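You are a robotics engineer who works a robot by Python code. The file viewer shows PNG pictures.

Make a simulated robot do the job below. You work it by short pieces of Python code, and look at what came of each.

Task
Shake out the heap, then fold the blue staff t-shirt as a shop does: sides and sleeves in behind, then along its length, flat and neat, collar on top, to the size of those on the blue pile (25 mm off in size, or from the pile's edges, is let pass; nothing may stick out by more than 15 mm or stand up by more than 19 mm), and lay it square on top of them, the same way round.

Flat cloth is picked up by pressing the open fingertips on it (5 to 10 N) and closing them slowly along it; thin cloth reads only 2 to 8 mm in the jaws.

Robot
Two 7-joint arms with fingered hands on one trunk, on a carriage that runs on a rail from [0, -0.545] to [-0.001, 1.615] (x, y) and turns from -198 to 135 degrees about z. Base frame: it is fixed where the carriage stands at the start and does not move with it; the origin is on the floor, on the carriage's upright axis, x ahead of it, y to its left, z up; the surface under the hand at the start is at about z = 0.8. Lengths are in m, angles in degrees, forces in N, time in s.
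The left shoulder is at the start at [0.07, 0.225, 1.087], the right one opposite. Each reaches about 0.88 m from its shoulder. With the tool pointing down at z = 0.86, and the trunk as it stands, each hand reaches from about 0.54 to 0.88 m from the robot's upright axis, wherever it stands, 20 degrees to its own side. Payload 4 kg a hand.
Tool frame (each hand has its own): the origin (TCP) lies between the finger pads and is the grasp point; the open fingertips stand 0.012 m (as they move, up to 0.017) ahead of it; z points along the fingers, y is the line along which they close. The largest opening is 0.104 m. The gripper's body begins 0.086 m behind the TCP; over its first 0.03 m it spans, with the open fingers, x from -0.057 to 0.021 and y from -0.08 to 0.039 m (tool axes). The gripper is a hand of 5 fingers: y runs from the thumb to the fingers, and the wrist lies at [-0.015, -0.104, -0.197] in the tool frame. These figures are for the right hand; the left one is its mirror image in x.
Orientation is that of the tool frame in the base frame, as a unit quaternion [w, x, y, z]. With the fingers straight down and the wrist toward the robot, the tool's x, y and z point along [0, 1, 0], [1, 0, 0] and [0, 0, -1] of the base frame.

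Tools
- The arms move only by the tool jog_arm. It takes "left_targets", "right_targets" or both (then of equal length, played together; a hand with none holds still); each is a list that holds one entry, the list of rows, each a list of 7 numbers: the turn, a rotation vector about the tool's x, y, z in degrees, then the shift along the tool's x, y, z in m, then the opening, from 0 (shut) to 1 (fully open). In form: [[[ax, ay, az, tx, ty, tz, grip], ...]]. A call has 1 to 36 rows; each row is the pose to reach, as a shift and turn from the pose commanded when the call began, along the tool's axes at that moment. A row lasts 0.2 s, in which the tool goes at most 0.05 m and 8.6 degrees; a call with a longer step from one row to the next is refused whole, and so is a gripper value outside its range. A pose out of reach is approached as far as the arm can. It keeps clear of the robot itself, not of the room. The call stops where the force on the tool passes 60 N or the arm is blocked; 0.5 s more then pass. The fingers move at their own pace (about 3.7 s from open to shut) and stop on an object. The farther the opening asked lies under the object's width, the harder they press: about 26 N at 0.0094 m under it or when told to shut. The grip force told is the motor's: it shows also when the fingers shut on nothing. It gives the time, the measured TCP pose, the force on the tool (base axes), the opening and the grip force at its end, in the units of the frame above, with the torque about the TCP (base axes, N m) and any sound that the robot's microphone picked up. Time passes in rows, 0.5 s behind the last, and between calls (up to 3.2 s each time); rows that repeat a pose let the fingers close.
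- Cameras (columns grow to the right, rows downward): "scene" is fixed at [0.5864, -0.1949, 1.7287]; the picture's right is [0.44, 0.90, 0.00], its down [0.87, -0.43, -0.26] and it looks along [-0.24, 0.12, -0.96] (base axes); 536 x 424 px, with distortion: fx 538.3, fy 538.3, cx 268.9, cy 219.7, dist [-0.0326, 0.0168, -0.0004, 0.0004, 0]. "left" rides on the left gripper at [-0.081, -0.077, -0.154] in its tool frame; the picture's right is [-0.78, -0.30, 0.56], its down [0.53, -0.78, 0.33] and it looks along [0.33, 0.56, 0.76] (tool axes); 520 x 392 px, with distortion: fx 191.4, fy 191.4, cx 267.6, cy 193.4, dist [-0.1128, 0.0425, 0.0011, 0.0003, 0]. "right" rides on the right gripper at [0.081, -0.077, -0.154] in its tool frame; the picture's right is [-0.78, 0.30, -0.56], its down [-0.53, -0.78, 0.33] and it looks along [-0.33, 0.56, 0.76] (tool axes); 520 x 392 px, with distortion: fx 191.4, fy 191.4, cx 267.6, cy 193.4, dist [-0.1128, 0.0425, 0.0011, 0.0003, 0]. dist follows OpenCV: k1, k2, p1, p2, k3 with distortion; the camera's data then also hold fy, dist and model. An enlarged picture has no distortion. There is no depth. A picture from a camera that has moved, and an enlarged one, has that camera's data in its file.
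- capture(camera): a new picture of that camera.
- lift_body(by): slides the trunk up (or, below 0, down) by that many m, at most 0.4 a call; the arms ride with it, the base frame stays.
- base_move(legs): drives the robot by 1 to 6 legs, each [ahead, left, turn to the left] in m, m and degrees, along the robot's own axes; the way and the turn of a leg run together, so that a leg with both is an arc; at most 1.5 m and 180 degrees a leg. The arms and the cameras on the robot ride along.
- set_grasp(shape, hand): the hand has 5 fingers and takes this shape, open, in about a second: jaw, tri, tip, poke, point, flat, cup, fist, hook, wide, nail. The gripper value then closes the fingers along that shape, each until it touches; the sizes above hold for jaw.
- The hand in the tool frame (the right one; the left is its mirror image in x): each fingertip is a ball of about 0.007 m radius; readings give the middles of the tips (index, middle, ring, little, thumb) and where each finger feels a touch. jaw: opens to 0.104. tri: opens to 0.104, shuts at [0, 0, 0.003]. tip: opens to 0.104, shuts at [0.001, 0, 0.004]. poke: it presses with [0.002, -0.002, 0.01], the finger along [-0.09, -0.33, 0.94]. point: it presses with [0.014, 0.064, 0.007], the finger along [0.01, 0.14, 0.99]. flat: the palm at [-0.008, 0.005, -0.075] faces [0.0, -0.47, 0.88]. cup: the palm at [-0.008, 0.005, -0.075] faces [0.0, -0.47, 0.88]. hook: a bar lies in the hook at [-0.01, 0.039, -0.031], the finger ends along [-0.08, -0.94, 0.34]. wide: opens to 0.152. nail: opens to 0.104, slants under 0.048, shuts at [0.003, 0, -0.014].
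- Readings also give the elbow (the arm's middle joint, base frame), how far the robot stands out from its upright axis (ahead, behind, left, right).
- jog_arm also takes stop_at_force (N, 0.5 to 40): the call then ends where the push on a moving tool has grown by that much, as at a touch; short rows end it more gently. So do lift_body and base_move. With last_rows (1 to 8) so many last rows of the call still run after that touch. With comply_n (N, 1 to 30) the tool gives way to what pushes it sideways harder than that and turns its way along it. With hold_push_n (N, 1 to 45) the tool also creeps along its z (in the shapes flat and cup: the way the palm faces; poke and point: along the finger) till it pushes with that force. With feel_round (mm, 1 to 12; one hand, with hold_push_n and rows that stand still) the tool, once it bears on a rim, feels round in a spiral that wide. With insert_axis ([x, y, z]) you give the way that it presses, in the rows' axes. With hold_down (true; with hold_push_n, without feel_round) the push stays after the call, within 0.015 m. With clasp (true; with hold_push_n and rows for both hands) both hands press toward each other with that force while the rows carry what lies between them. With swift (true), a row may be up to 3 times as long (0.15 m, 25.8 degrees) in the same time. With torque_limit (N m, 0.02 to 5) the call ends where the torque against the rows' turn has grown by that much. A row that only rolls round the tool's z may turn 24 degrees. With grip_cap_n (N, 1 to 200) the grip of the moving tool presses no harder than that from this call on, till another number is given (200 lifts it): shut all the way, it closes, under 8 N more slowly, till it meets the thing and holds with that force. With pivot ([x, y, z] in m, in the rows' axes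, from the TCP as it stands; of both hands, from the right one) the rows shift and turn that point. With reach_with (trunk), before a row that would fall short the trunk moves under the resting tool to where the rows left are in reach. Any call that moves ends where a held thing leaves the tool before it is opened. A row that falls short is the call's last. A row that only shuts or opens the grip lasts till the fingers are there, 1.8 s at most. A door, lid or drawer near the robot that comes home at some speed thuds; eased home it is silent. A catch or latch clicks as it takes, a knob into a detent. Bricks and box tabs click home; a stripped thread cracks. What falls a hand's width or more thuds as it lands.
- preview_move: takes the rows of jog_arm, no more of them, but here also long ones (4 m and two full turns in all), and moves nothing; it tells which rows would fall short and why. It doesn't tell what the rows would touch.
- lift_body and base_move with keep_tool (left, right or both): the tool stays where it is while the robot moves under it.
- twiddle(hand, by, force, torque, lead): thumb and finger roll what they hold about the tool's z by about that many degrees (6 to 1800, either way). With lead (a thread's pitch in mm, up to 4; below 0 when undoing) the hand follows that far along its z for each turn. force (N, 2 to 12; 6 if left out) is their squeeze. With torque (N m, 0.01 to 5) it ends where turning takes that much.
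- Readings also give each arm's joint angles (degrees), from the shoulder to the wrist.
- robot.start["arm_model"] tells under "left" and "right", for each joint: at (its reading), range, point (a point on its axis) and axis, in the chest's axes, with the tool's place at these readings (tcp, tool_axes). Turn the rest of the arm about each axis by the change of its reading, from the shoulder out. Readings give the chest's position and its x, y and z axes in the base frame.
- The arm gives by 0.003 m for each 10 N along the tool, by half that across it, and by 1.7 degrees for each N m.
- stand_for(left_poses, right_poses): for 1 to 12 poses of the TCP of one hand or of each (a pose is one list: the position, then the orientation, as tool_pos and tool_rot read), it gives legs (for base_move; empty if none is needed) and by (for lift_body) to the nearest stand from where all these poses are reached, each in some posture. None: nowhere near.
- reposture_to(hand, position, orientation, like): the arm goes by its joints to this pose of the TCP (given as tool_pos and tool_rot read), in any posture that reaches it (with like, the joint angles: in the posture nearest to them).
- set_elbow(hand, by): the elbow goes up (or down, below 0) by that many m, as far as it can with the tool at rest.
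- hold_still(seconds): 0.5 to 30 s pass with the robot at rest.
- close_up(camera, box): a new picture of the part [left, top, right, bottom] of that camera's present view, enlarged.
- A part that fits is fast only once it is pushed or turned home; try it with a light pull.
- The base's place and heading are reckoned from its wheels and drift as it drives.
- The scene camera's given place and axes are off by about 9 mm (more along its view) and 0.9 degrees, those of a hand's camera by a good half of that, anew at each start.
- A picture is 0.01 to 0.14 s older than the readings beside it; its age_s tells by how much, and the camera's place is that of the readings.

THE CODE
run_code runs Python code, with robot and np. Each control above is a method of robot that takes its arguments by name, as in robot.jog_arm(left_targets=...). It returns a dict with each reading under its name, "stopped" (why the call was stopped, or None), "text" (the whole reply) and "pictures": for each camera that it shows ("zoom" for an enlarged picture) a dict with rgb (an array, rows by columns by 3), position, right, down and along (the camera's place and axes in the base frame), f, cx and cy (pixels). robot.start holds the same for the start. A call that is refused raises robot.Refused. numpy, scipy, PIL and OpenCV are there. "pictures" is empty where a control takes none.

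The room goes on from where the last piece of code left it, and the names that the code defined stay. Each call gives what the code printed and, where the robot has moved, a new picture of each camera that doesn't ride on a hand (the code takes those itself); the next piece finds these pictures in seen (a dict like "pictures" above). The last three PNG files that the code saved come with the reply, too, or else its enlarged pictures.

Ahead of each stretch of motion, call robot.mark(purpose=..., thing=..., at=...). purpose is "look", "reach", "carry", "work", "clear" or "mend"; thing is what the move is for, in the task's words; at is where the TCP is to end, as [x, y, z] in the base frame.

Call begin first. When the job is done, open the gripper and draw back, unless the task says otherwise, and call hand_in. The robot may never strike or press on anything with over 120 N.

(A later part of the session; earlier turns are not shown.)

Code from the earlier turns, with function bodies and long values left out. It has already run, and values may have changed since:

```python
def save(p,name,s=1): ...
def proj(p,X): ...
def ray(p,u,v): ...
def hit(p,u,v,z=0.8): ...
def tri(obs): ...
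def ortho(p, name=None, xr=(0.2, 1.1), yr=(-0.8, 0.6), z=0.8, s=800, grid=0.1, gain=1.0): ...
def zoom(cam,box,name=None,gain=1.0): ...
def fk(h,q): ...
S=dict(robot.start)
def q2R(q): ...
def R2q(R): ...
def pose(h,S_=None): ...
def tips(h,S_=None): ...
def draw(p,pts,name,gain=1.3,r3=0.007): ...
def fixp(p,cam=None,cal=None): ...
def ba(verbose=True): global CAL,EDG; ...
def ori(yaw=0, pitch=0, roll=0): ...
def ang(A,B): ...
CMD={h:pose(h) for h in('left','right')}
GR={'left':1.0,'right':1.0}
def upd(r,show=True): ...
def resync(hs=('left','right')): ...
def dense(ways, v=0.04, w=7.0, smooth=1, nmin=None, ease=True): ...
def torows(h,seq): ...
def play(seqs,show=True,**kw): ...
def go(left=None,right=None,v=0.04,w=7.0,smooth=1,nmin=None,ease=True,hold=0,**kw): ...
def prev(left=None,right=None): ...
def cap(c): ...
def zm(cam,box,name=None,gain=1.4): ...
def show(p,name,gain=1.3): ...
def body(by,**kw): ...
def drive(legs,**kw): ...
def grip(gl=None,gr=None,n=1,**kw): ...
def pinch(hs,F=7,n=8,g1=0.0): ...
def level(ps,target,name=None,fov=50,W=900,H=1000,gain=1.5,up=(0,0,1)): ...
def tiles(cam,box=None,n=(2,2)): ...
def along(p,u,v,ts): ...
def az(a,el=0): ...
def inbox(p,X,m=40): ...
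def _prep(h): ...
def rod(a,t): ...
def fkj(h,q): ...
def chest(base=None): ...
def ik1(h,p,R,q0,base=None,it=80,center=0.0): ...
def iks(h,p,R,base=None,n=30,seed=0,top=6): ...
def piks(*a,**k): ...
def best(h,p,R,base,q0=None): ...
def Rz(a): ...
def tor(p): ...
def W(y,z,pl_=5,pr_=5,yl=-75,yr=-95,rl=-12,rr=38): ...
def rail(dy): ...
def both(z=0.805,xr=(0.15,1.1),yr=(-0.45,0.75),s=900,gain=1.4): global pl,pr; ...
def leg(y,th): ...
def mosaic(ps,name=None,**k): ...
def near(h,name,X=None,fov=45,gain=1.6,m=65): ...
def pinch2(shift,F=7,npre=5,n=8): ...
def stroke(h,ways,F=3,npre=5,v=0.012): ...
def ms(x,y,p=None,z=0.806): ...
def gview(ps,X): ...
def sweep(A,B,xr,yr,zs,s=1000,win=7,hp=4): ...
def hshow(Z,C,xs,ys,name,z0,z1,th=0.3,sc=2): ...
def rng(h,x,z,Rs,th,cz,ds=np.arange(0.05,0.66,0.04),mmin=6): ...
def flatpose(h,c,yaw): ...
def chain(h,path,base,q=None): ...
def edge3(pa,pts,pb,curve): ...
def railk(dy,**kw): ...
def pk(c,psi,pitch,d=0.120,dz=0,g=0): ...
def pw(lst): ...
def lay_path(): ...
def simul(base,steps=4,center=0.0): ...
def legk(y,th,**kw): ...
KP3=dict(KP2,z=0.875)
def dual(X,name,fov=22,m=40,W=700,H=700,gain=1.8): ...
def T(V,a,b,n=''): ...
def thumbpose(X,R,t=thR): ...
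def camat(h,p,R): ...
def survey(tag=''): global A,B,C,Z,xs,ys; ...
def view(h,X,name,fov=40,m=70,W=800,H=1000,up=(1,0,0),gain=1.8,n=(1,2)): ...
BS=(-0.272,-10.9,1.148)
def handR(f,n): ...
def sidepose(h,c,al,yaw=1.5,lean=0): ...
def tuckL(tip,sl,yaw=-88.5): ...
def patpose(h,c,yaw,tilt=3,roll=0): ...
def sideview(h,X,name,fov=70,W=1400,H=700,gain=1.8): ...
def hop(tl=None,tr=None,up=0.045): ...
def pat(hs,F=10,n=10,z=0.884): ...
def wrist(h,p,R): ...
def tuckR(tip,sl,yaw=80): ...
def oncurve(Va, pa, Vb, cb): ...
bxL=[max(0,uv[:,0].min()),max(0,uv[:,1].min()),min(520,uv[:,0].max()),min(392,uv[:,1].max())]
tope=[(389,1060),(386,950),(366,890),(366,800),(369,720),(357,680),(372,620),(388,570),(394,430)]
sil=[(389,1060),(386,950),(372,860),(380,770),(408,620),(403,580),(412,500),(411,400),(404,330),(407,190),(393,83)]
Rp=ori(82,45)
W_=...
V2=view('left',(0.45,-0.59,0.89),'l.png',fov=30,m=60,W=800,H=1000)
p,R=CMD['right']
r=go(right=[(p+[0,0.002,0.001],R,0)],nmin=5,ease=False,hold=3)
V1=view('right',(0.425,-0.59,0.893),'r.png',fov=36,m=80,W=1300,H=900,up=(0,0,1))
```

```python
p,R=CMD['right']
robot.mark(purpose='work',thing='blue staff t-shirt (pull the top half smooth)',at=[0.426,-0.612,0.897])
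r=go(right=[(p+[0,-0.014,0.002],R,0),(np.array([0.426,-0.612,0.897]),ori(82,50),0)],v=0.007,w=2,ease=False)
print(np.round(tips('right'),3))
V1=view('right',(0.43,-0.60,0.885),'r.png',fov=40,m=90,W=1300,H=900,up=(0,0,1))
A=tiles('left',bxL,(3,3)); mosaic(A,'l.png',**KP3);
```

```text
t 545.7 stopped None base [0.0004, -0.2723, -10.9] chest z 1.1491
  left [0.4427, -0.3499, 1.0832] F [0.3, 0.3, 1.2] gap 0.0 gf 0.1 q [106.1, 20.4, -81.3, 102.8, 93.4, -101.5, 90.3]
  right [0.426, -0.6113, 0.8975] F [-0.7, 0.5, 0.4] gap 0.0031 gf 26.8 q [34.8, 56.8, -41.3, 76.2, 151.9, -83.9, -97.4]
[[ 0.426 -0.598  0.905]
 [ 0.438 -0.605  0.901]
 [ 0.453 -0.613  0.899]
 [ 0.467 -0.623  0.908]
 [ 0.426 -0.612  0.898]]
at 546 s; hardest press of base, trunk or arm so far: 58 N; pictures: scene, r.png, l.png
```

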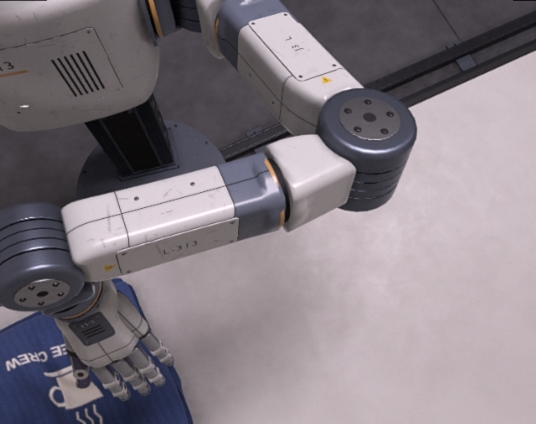

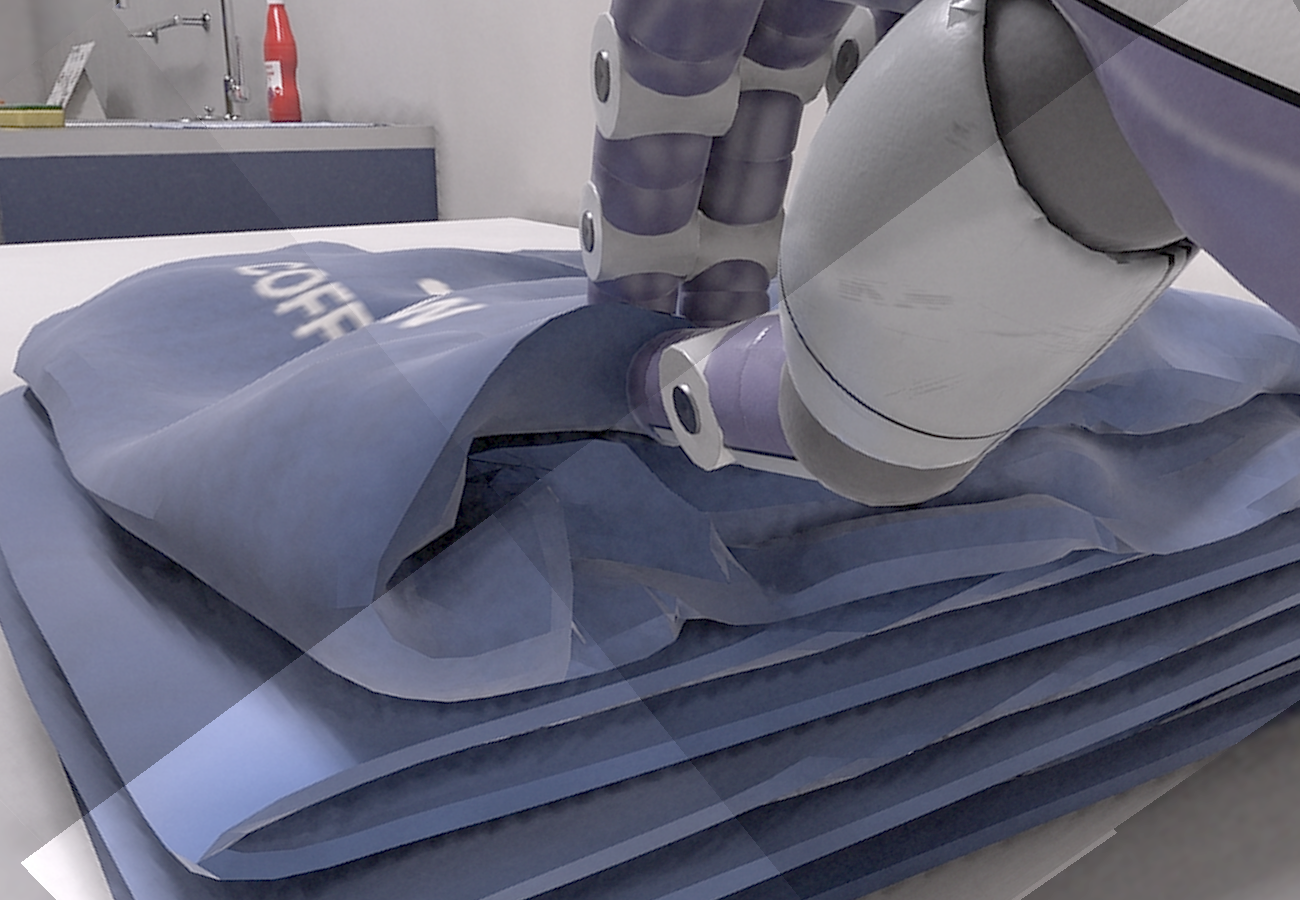

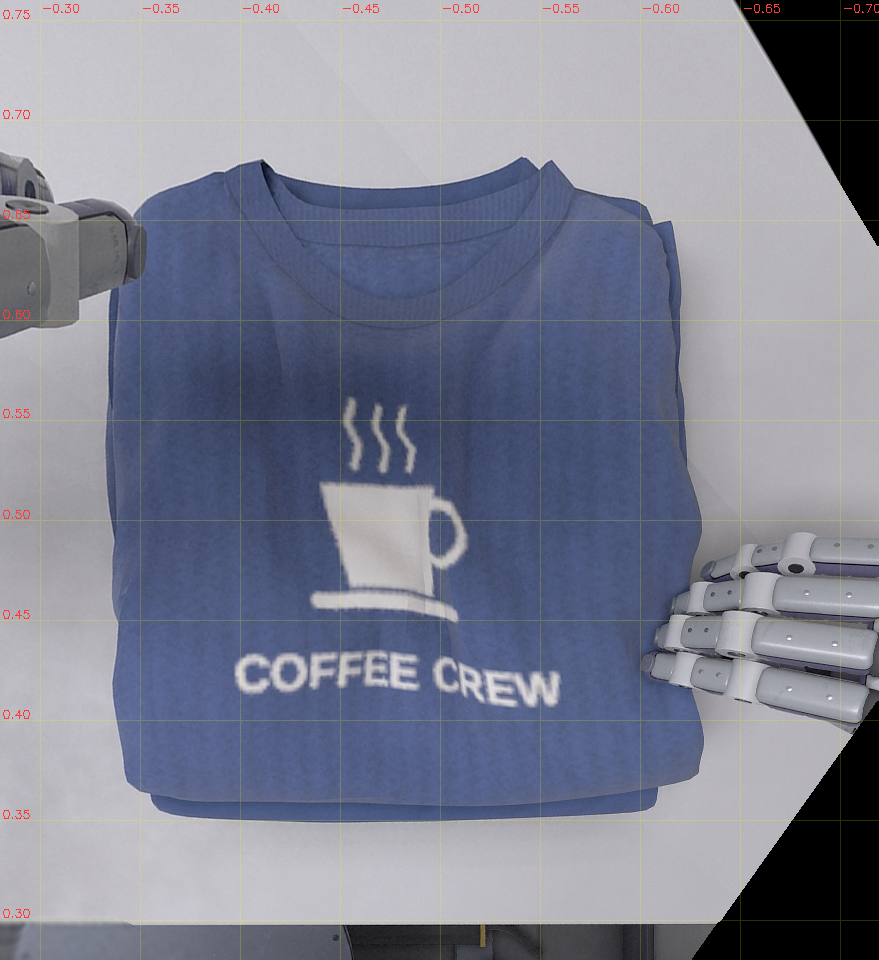

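```python
p,R=CMD['right']
robot.mark(purpose='clear',thing='blue staff t-shirt (right edge of the top half)',at=[0.43,-0.665,0.925])
r=go(right=[(p+[0,0.003,-0.001],R,0),(p+[0,0.001,0.0],R,.26),(p+[0,-0.03,0.006],R,.34),(np.array([0.43,-0.665,0.93]),ori(75,35),.45)],v=0.014,w=5,ease=False,smooth=0)
r=robot.set_grasp(shape='flat',hand='right'); upd(r,False); GR['right']=1.0; resync()
tr=patpose('right',(0.475,-0.585,0.935),2,5)
WR=[(np.array([0.44,-0.64,0.935]),ori(35,3),1),(*tr,1)]
d=dense({'right':WR},0.05,12,0,None,False)['right']; q=np.array(S['right_joint angles'])
for p_,R_,g in d:
    q,e,mg,el=ik1('right',p_,R_,q,BS,it=40,center=0.05); t=p_+np.array([[0.011,0.096,-0.0256],[-0.0106,0.1066,-0.0198],[-0.0319,0.0943,-0.0201]])@R_.T; print('  ',np.round(q),round(e,4),np.round(el,2),np.round(wrist('right',p_,R_),3),t[:,2].min().round(3))
la=tuckL((0.545,-0.318,0.90),26,-88); lb=tuckL((0.545,-0.322,0.884),25,-88)
WL=[(np.array([0.50,-0.25,0.95]),ori(-60,-4),1),(*la,1)]
prev(left=WL,right=WR)
A=tiles('left',bxL,(3,3)); mosaic(A,'l.png',**KP3);
```

```text
t 549.0 stopped None base [0.0004, -0.2723, -10.9] chest z 1.1489
  left [0.4426, -0.3499, 1.0831] F [0.3, 0.3, 1.4] gap 0.0 gf 0.0 q [106.1, 20.4, -81.3, 102.8, 93.4, -101.5, 90.3]
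  right [0.4303, -0.6648, 0.9303] F [-0.4, 0.3, 0.0] gap 0.0465 gf 0.2 q [35.5, 63.0, -32.3, 81.8, 138.5, -80.8, -83.8]
   [ 31.  67. -29.  92. 131. -70. -72.] 0.0 [ 0.06 -0.83  1.03] [ 0.376 -0.836  1.056] 0.992
   [ 31.  70. -28. 100. 122. -62. -58.] 0.0 [ 0.04 -0.83  1.05] [ 0.363 -0.807  1.078] 0.983
   [ 34.  72. -32. 107. 109. -57. -40.] 0.0 [ 0.04 -0.84  1.06] [ 0.356 -0.774  1.099] 0.974
   [ 40.  72. -36. 112.  94. -59. -21.] 0.0 [ 0.05 -0.84  1.07] [ 0.354 -0.738  1.118] 0.965
   [ 40.  72. -39. 118.  81. -56.  -4.] 0.0 [ 0.05 -0.84  1.07] [ 0.342 -0.706  1.112] 0.956
   [ 34.  73. -40. 125.  62. -47.  17.] 0.0 [ 0.04 -0.84  1.06] [ 0.316 -0.675  1.08 ] 0.946
   [ 26.  70. -39. 130.  36. -46.  40.] 0.0 [ 0.03 -0.83  1.04] [ 0.294 -0.64   1.045] 0.936
   [ 17.  62. -38. 133.  12. -53.  56.] 0.0 [ 0.03 -0.81  0.99] [ 0.277 -0.601  1.009] 0.924
every row is in reach
left fingertips at the last pose, as now bent (base frame): [[0.521, -0.308, 0.905], [0.544, -0.315, 0.897], [0.565, -0.308, 0.904], [0.587, -0.284, 0.916], [0.491, -0.269, 0.926]]
right fingertips at the last pose, as now bent (base frame): [[0.525, -0.566, 0.924], [0.538, -0.587, 0.925], [0.527, -0.609, 0.92], [0.505, -0.632, 0.928], [0.479, -0.534, 0.933]]
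at 550 s; hardest press of base, trunk or arm so far: 58 N; pictures: scene, l.png
```

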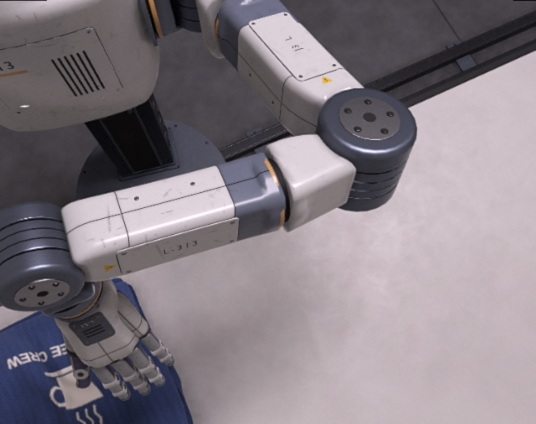

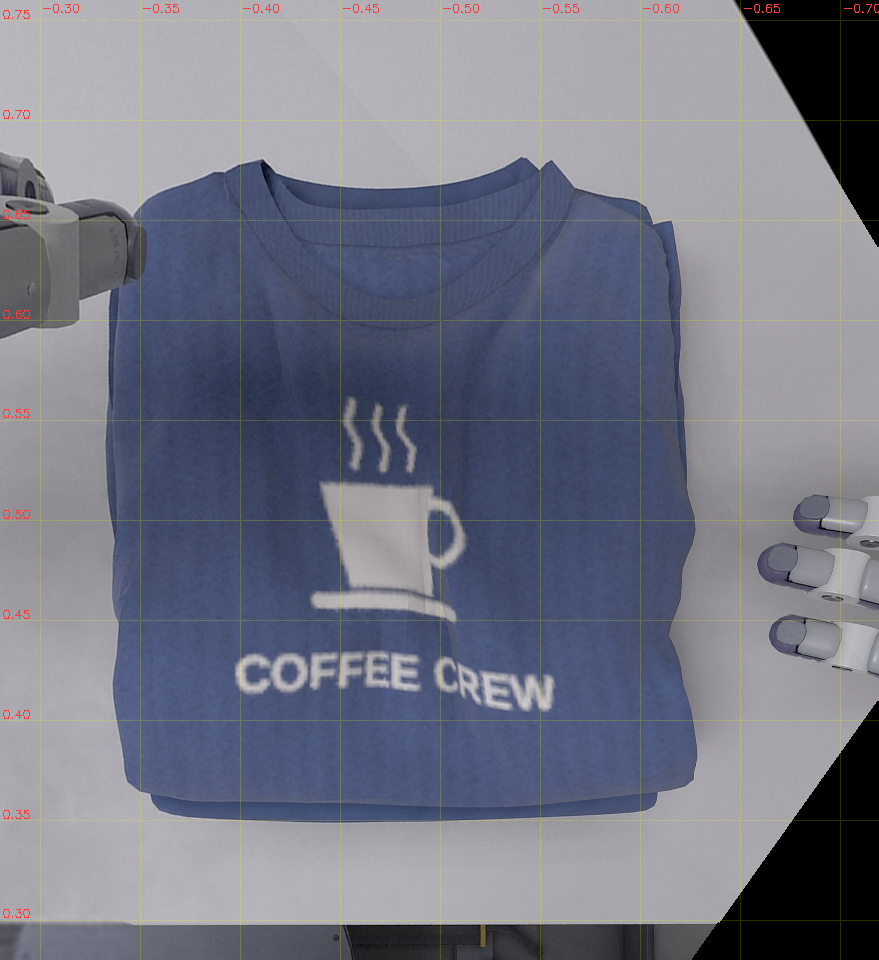

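```python
tr=patpose('right',(0.465,-0.585,0.935),2,5)
WR=[(np.array([0.44,-0.64,0.935]),ori(35,3),1),(*tr,1)]
la=tuckL((0.545,-0.315,0.885),25,-88)
WL=[(np.array([0.50,-0.25,0.95]),ori(-60,-4),1),(*la,1)]
robot.mark(purpose='reach',thing='blue staff t-shirt (right band and left edge)',at=[float(v) for v in tr[0]])
r=go(left=WL,right=WR,v=0.035,w=7)
print(np.round(tips('left'),3),np.round(tips('right'),3),S['left_elbow'],S['right_elbow'])
V2=view('left',(0.53,-0.345,0.865),'l.png',fov=55,m=130,W=1300,H=900,up=(0,0,1))
V1=sideview('right',(0.5,-0.52,0.87),'r.png',fov=60)
```

```text
t 553.9 stopped None base [0.0004, -0.2723, -10.9] chest z 1.1488
  left [0.5303, -0.2092, 0.86] F [0.7, 0.1, 0.3] gap 0.0 gf 0.2 q [71.4, 55.8, -82.4, 103.2, 102.3, -51.4, -39.4]
  right [0.4387, -0.5794, 0.8689] F [-0.2, -0.1, 0.2] gap 0.0 gf 0.1 q [20.3, 67.3, -44.0, 134.2, 9.2, -50.9, 62.6]
[[ 0.522 -0.305  0.89 ]
 [ 0.545 -0.311  0.881]
 [ 0.566 -0.305  0.889]
 [ 0.587 -0.281  0.901]
 [ 0.492 -0.265  0.909]] [[ 0.517 -0.564  0.93 ]
 [ 0.529 -0.587  0.928]
 [ 0.52  -0.609  0.929]
 [ 0.496 -0.633  0.932]
 [ 0.471 -0.539  0.934]] [0.358, 0.166, 1.085] [0.029, -0.817, 1.018]
at 554 s; hardest press of base, trunk or arm so far: 58 N; pictures: scene, l.png, r.png
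```

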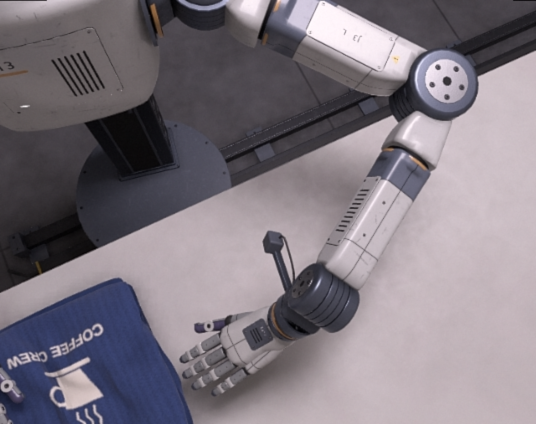

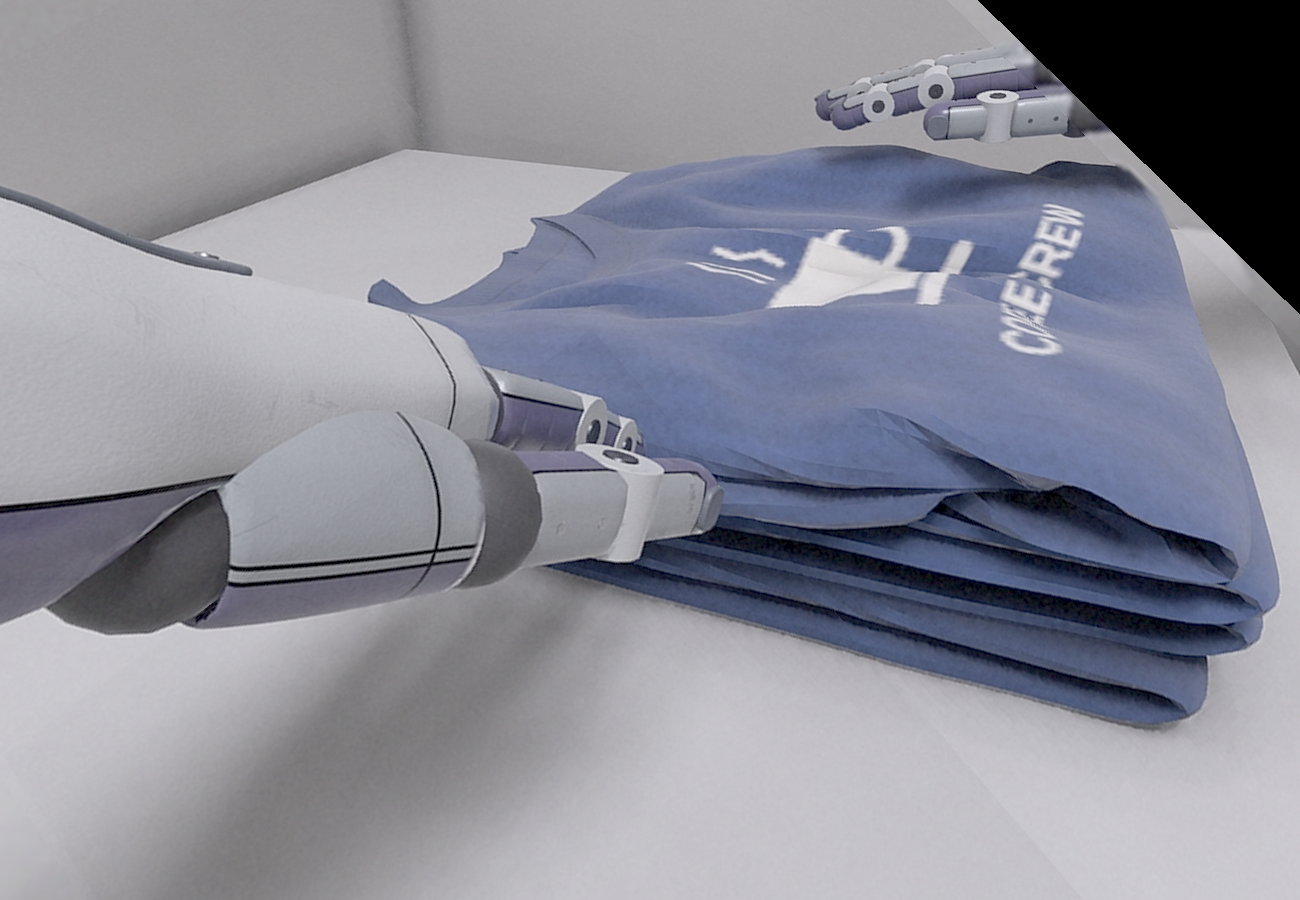

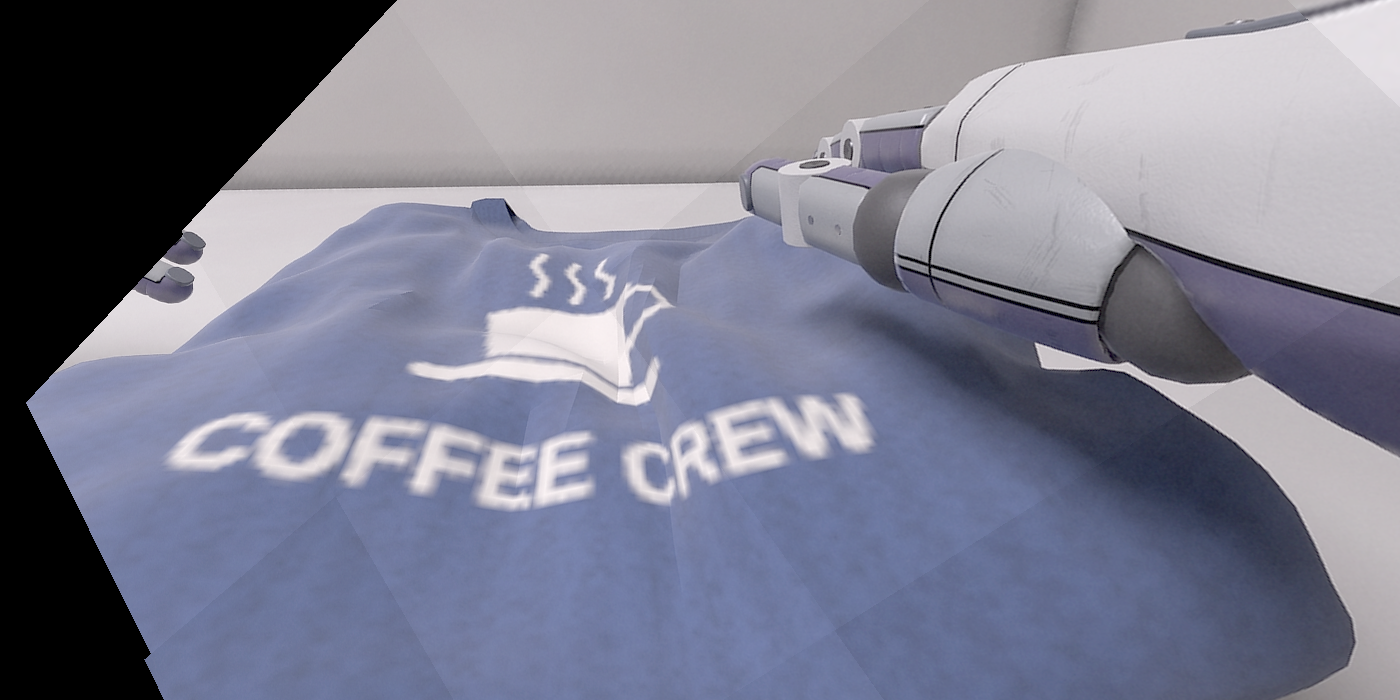

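```python
robot.mark(purpose='work',thing='blue staff t-shirt (pat the right band flat)',at=[0.439,-0.576,0.813])
p,R=CMD['right']; dz=tips('right')[:3,2].mean()-0.884
seq={'right':[(p+np.array([0,0.004,-dz])*min(1,(i+1)/4),R,1) for i in range(12)]}
r=play(seq,hold_push_n=12)
print(np.round(tips('right'),3))
V2=view('left',(0.53,-0.345,0.865),'l.png',fov=40,m=100,W=1300,H=800,up=(0,0,1))
sc=tiles('scene',[90,260,220,424],(2,2))
VS=level(sc,np.array([0.49,-0.34,0.865]),'r.png',fov=20,W=500,H=1200,gain=1.8,up=(1,0,0))
```

```text
t 556.7 stopped None base [0.0004, -0.2723, -10.9] chest z 1.1488
  left [0.5295, -0.2085, 0.8603] F [0.6, 0.5, 0.5] gap 0.0 gf 0.0 q [71.3, 55.9, -82.4, 103.3, 102.2, -51.3, -39.2]
  right [0.4388, -0.5752, 0.8121] F [2.5, -0.3, 12.4] gap 0.0 gf 0.0 q [12.3, 62.3, -44.6, 128.1, -3.5, -45.1, 66.0]
[[ 0.515 -0.56   0.875]
 [ 0.528 -0.583  0.875]
 [ 0.518 -0.606  0.875]
 [ 0.494 -0.629  0.877]
 [ 0.468 -0.534  0.878]]
at 557 s; hardest press of base, trunk or arm so far: 58 N; pictures: scene, l.png, r.png
```

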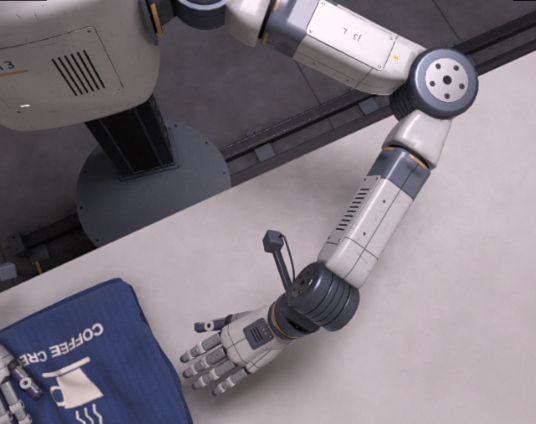

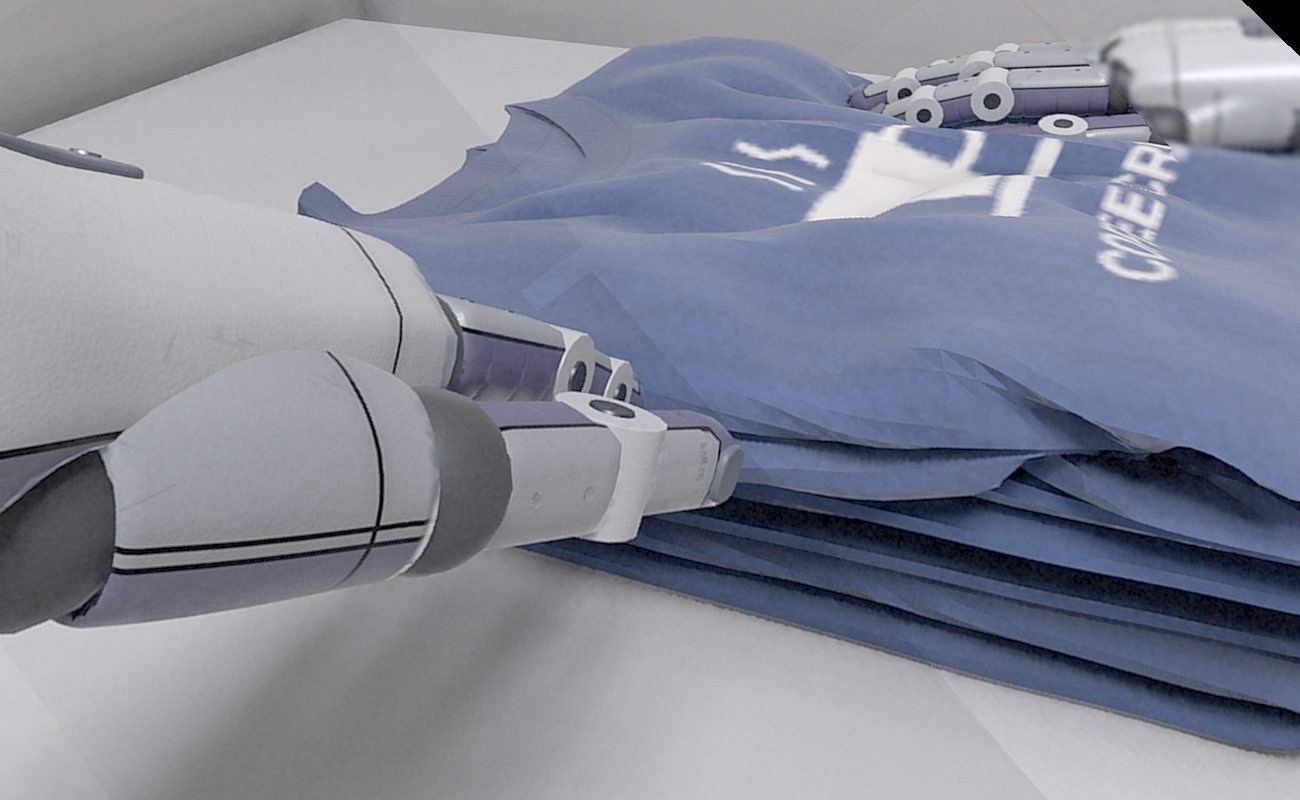

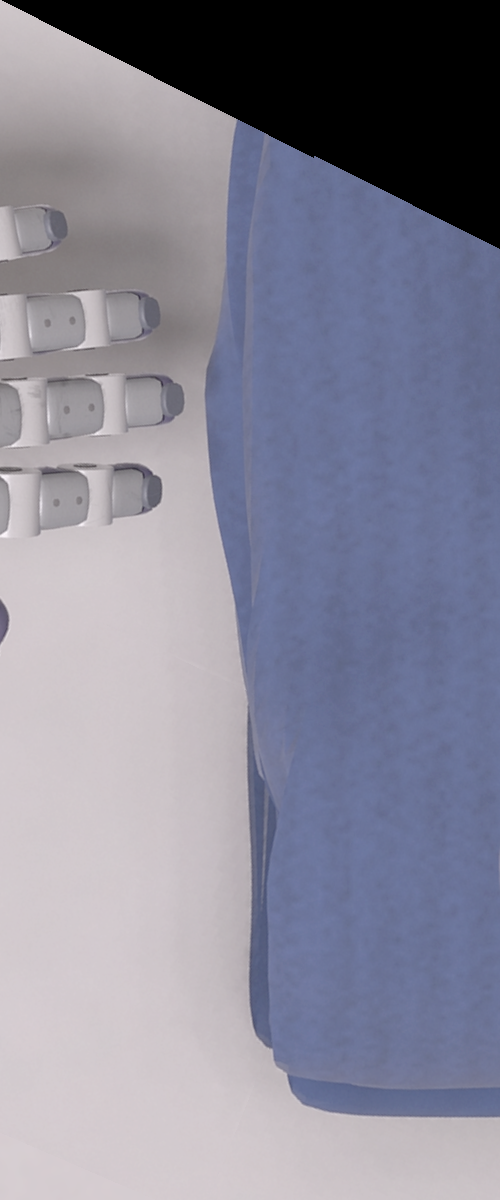

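```python
he=[(226,270),(218,340),(206,380),(215,500),(238,630),(248,705),(262,775)]; te=[(248,230),(243,400),(248,520),(252,620),(255,720),(275,800)]
for p_ in[(745,483),(850,498),(980,493)]: print('hem',p_,oncurve(V2,p_,VS,he))
for p_ in[(745,433),(900,450),(1020,452)]: print('top',p_,oncurve(V2,p_,VS,te))
print(hit(VS,206,385,0.853),hit(VS,243,385,0.868),hit(VS,228,230,0.862),hit(VS,172,398,0.883),tips('left')[1])
```

```text
hem (745, 483) (array([ 0.5014, -0.3348,  0.8543]), np.float64(0.1))
hem (850, 498) (array([ 0.477 , -0.339 ,  0.8538]), np.float64(0.1))
hem (980, 493) (array([ 0.4487, -0.3426,  0.8608]), np.float64(0.1))
top (745, 433) (array([ 0.5037, -0.3398,  0.865 ]), np.float64(0.1))
top (900, 450) (array([ 0.4673, -0.3405,  0.8691]), np.float64(0.1))
top (1020, 452) (array([ 0.442 , -0.3444,  0.8726]), np.float64(0.1))
[ 0.54642517 -0.33000304  0.853     ] [ 0.54700504 -0.33768237  0.868     ] [ 0.58739844 -0.33462129  0.862     ] [ 0.54443277 -0.31695807  0.883     ] [ 0.54420728 -0.31065419  0.88185496]
at 557 s; hardest press of base, trunk or arm so far: 58 N; pictures: none, as the robot has not moved
```

```python
mt=np.array(S['left_fingertips'][1]); print(S['left_fingertips'])
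def tuckL2(tip,sl,yaw=-88):
    R=ori(yaw,28.1-sl); return np.array(tip)-R@mt,R
WL=[(*tuckL2((0.548,-0.316,0.857),13),1)]
W2=[(*tuckL2((0.548,-0.330,0.860),12),1),(*tuckL2((0.548,-0.341,0.867),12),1),(*tuckL2((0.548,-0.360,0.868),12),1)]
print(np.round(W2[0][0]+np.array(S['left_fingertips'])@W2[0][1].T,3))
robot.mark(purpose='work',thing='blue staff t-shirt (tuck in the lower half on the left)',at=[float(v) for v in W2[-1][0]])
r=go(left=WL,v=0.015,w=4,ease=False)
r=go(left=W2,v=0.005,w=3,ease=False,smooth=0,stop_at_force=7)
print(np.round(tips('left'),3))
V2=view('left',(0.53,-0.355,0.865),'l.png',fov=40,m=100,W=1300,H=800,up=(0,0,1))
sc=tiles('scene',[90,260,220,424],(2,2))
VS=level(sc,np.array([0.49,-0.34,0.865]),'r.png',fov=20,W=500,H=1200,gain=1.8,up=(1,0,0))
```

```text
[[-0.012, 0.0968, -0.025], [0.011, 0.1036, -0.0162], [0.0323, 0.098, -0.0238], [0.0541, 0.0759, -0.037], [-0.04, 0.0567, -0.0464]]
[[ 0.525 -0.322  0.867]
 [ 0.548 -0.33   0.86 ]
 [ 0.569 -0.322  0.866]
 [ 0.59  -0.296  0.872]
 [ 0.495 -0.278  0.876]]
t 558.2 stopped None base [0.0004, -0.2723, -10.9] chest z 1.1488
  left [0.5326, -0.2198, 0.8152] F [0.8, 0.5, 0.6] gap 0.0 gf 0.0 q [58.4, 56.0, -76.9, 98.0, 114.0, -41.6, -58.5]
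  right [0.4389, -0.5752, 0.8122] F [1.8, -0.1, 12.1] gap 0.0 gf 0.2 q [12.2, 62.3, -44.6, 128.1, -3.7, -45.0, 66.1]
t 561.6 stopped None base [0.0004, -0.2723, -10.9] chest z 1.1487
  left [0.5329, -0.2643, 0.8238] F [0.9, 1.1, 0.7] gap 0.0 gf 0.1 q [61.6, 50.9, -79.6, 97.7, 110.9, -39.1, -52.3]
  right [0.4387, -0.5748, 0.8121] F [1.7, 0.6, 11.9] gap 0.0959 gf 0.0 q [12.2, 62.3, -44.6, 128.1, -3.8, -45.1, 66.0]
[[ 0.524 -0.351  0.875]
 [ 0.547 -0.361  0.873]
 [ 0.568 -0.351  0.874]
 [ 0.589 -0.325  0.88 ]
 [ 0.495 -0.307  0.884]]
at 562 s; hardest press of base, trunk or arm so far: 58 N; pictures: scene, l.png, r.png
```

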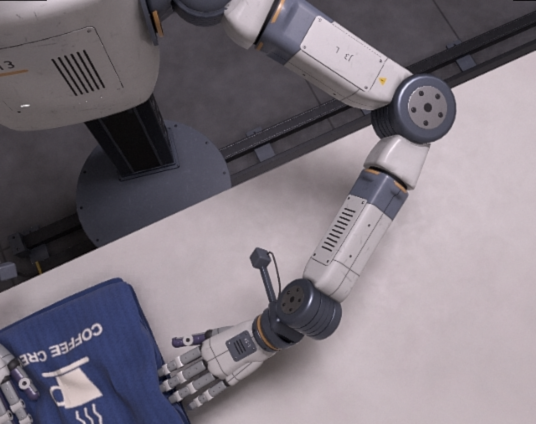

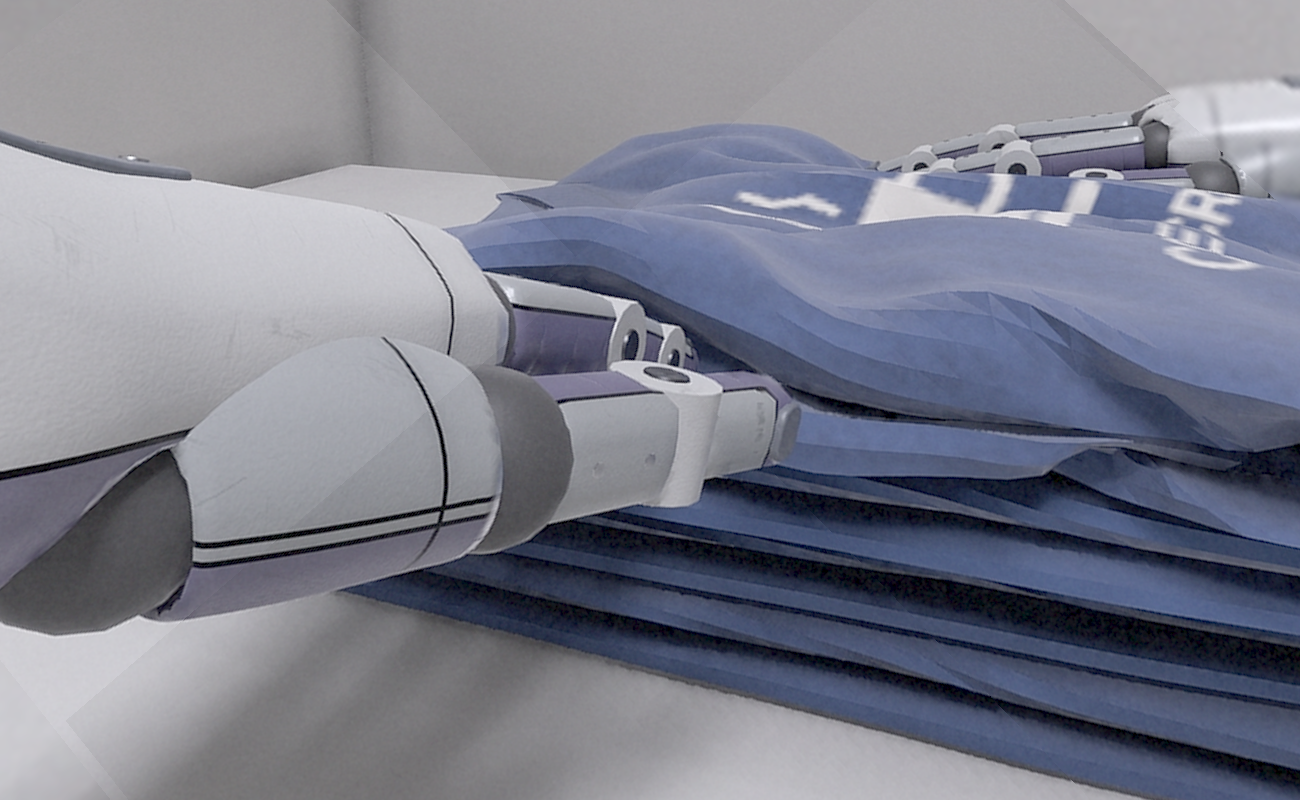

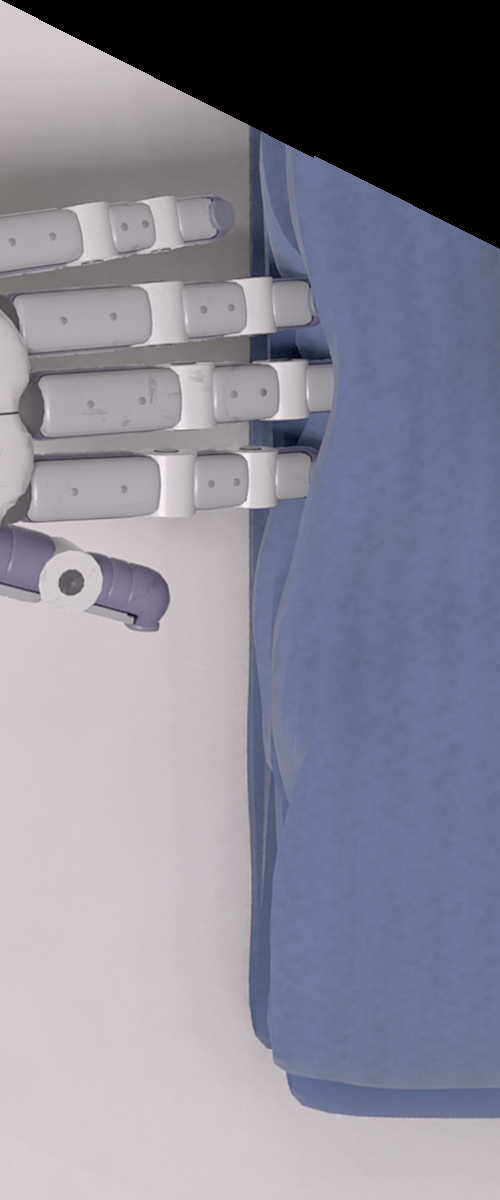

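```python
p,R=CMD['left']
tl=patpose('left',(0.55,-0.352,0.925),-75,5)
WL=[(p+[0,0.005,0.0],R,1),(p+[0,0.008,0.009],R,1),(p+[0,0.045,0.010],R,1),(p+[0,0.048,0.045],R,1)]
r=go(left=WL,v=0.009,w=3,ease=False,smooth=0)
V2=view('left',(0.53,-0.35,0.865),'l.png',fov=40,m=100,W=1300,H=800,up=(0,0,1))
sc=tiles('scene',[90,260,220,424],(2,2))
VS=level(sc,np.array([0.49,-0.34,0.865]),'r.png',fov=20,W=500,H=1200,gain=1.8,up=(1,0,0))
```

```text
t 564.5 stopped None base [0.0004, -0.2723, -10.9] chest z 1.1497
  left [0.5325, -0.217, 0.8687] F [0.8, 0.8, 0.7] gap 0.0 gf 0.1 q [63.6, 58.7, -76.3, 101.7, 115.8, -44.4, -54.4]
  right [0.4387, -0.575, 0.8122] F [2.0, -0.1, 11.9] gap 0.0959 gf 0.1 q [12.0, 62.2, -44.6, 128.0, -4.1, -45.0, 66.2]
at 565 s; hardest press of base, trunk or arm so far: 58 N; pictures: scene, l.png, r.png
```

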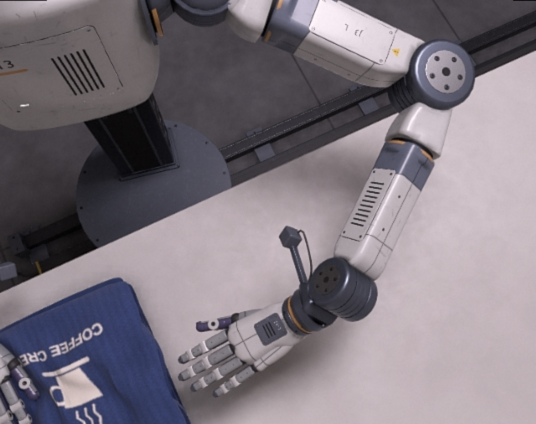

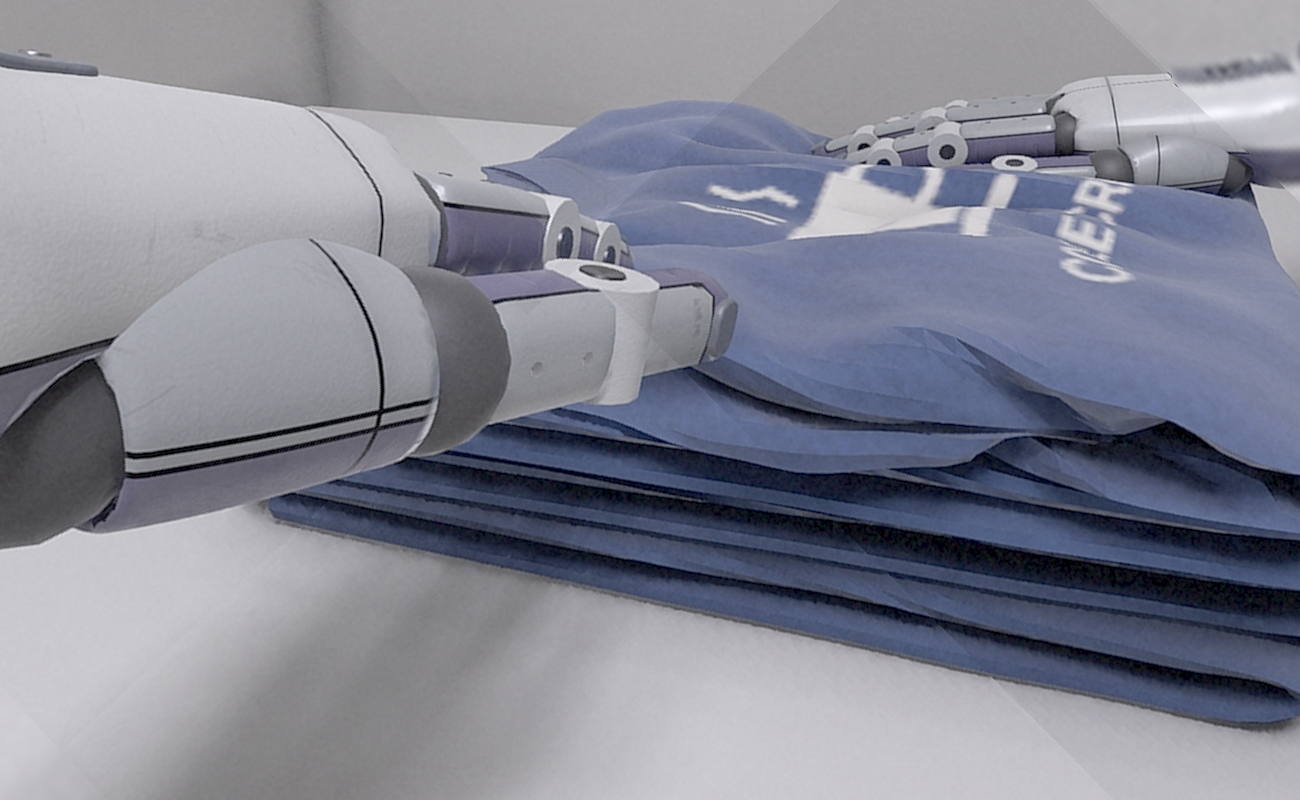

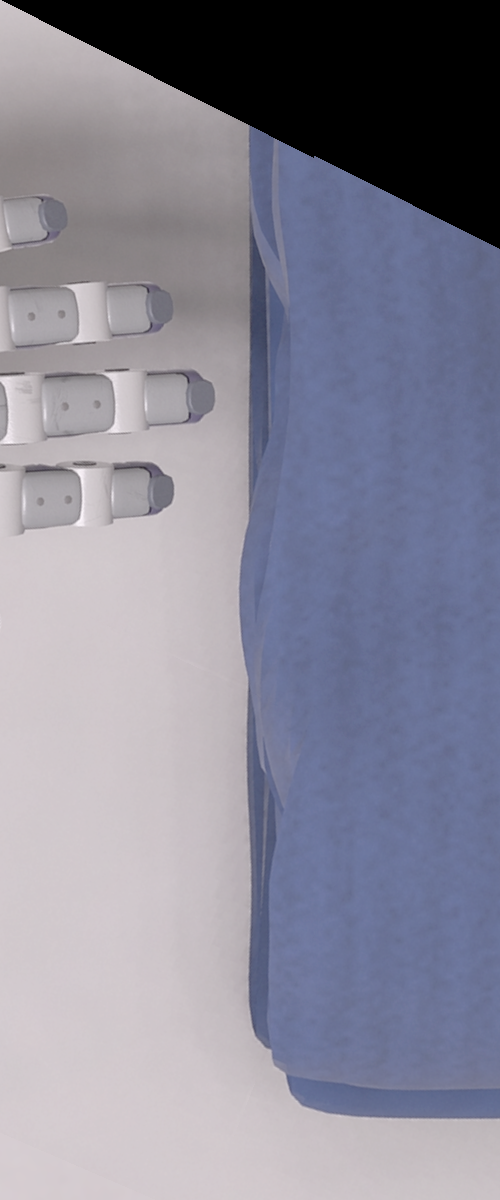

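```python
resync()
pR,RR=CMD['right']; pL,RL=CMD['left']
tl=patpose('left',(0.54,-0.372,0.922),-80,4); tr=patpose('right',(0.575,-0.582,0.928),2,5)
robot.mark(purpose='work',thing='blue staff t-shirt (pat both side bands flat)',at=[float(v) for v in tr[0]-[0,0,0.05]])
r=go(left=[(pL+[0,-0.03,0.0],RL,1),(*tl,1)],right=[(pR+[0,0,0.05],RR,1),(*tr,1)],v=0.028,w=5)
V2=sideview('left',(0.5,-0.50,0.87),'l.png',fov=55)
r=pat(('left','right'),12,12,0.884)
sc=tiles('scene',[0,260,220,424],(2,2)); mosaic(sc,'m.png',**KP3);
```

```text
off right [-0.     -0.0002 -0.0108] 1.5
t 566.6 stopped None base [0.0004, -0.2723, -10.9] chest z 1.1496
  left [0.5312, -0.3489, 0.8548] F [0.9, 0.9, 1.0] gap 0.0 gf 0.0 q [64.7, 44.7, -84.0, 102.1, 94.6, -23.4, -28.2]
  right [0.5488, -0.5771, 0.8507] F [0.1, 0.0, 0.0] gap 0.0 gf 0.0 q [35.4, 50.9, -49.5, 113.1, 19.0, -50.4, 48.3]
t 569.6 stopped None base [0.0004, -0.2723, -10.9] chest z 1.1496
  left [0.5308, -0.35, 0.8085] F [1.4, 0.2, 12.5] gap 0.0959 gf 0.0 q [57.1, 42.6, -81.5, 97.2, 99.1, -20.8, -39.4]
  right [0.547, -0.5773, 0.8091] F [1.6, -0.4, 12.0] gap 0.0 gf 0.0 q [29.8, 48.9, -49.1, 109.1, 12.0, -44.2, 50.3]
left tips z [0.872 0.873 0.872 0.875 0.875] F [1.37, -0.17, 9.64] [None, [0.0112, 0.0934, -0.0402], None, None, None]
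right tips z [0.87  0.87  0.869 0.872 0.875] F [1.86, -0.11, 9.01] [None, None, None, [-0.0543, 0.0715, -0.0306], None]
at 570 s; hardest press of base, trunk or arm so far: 58 N; pictures: scene, l.png, m.png
```

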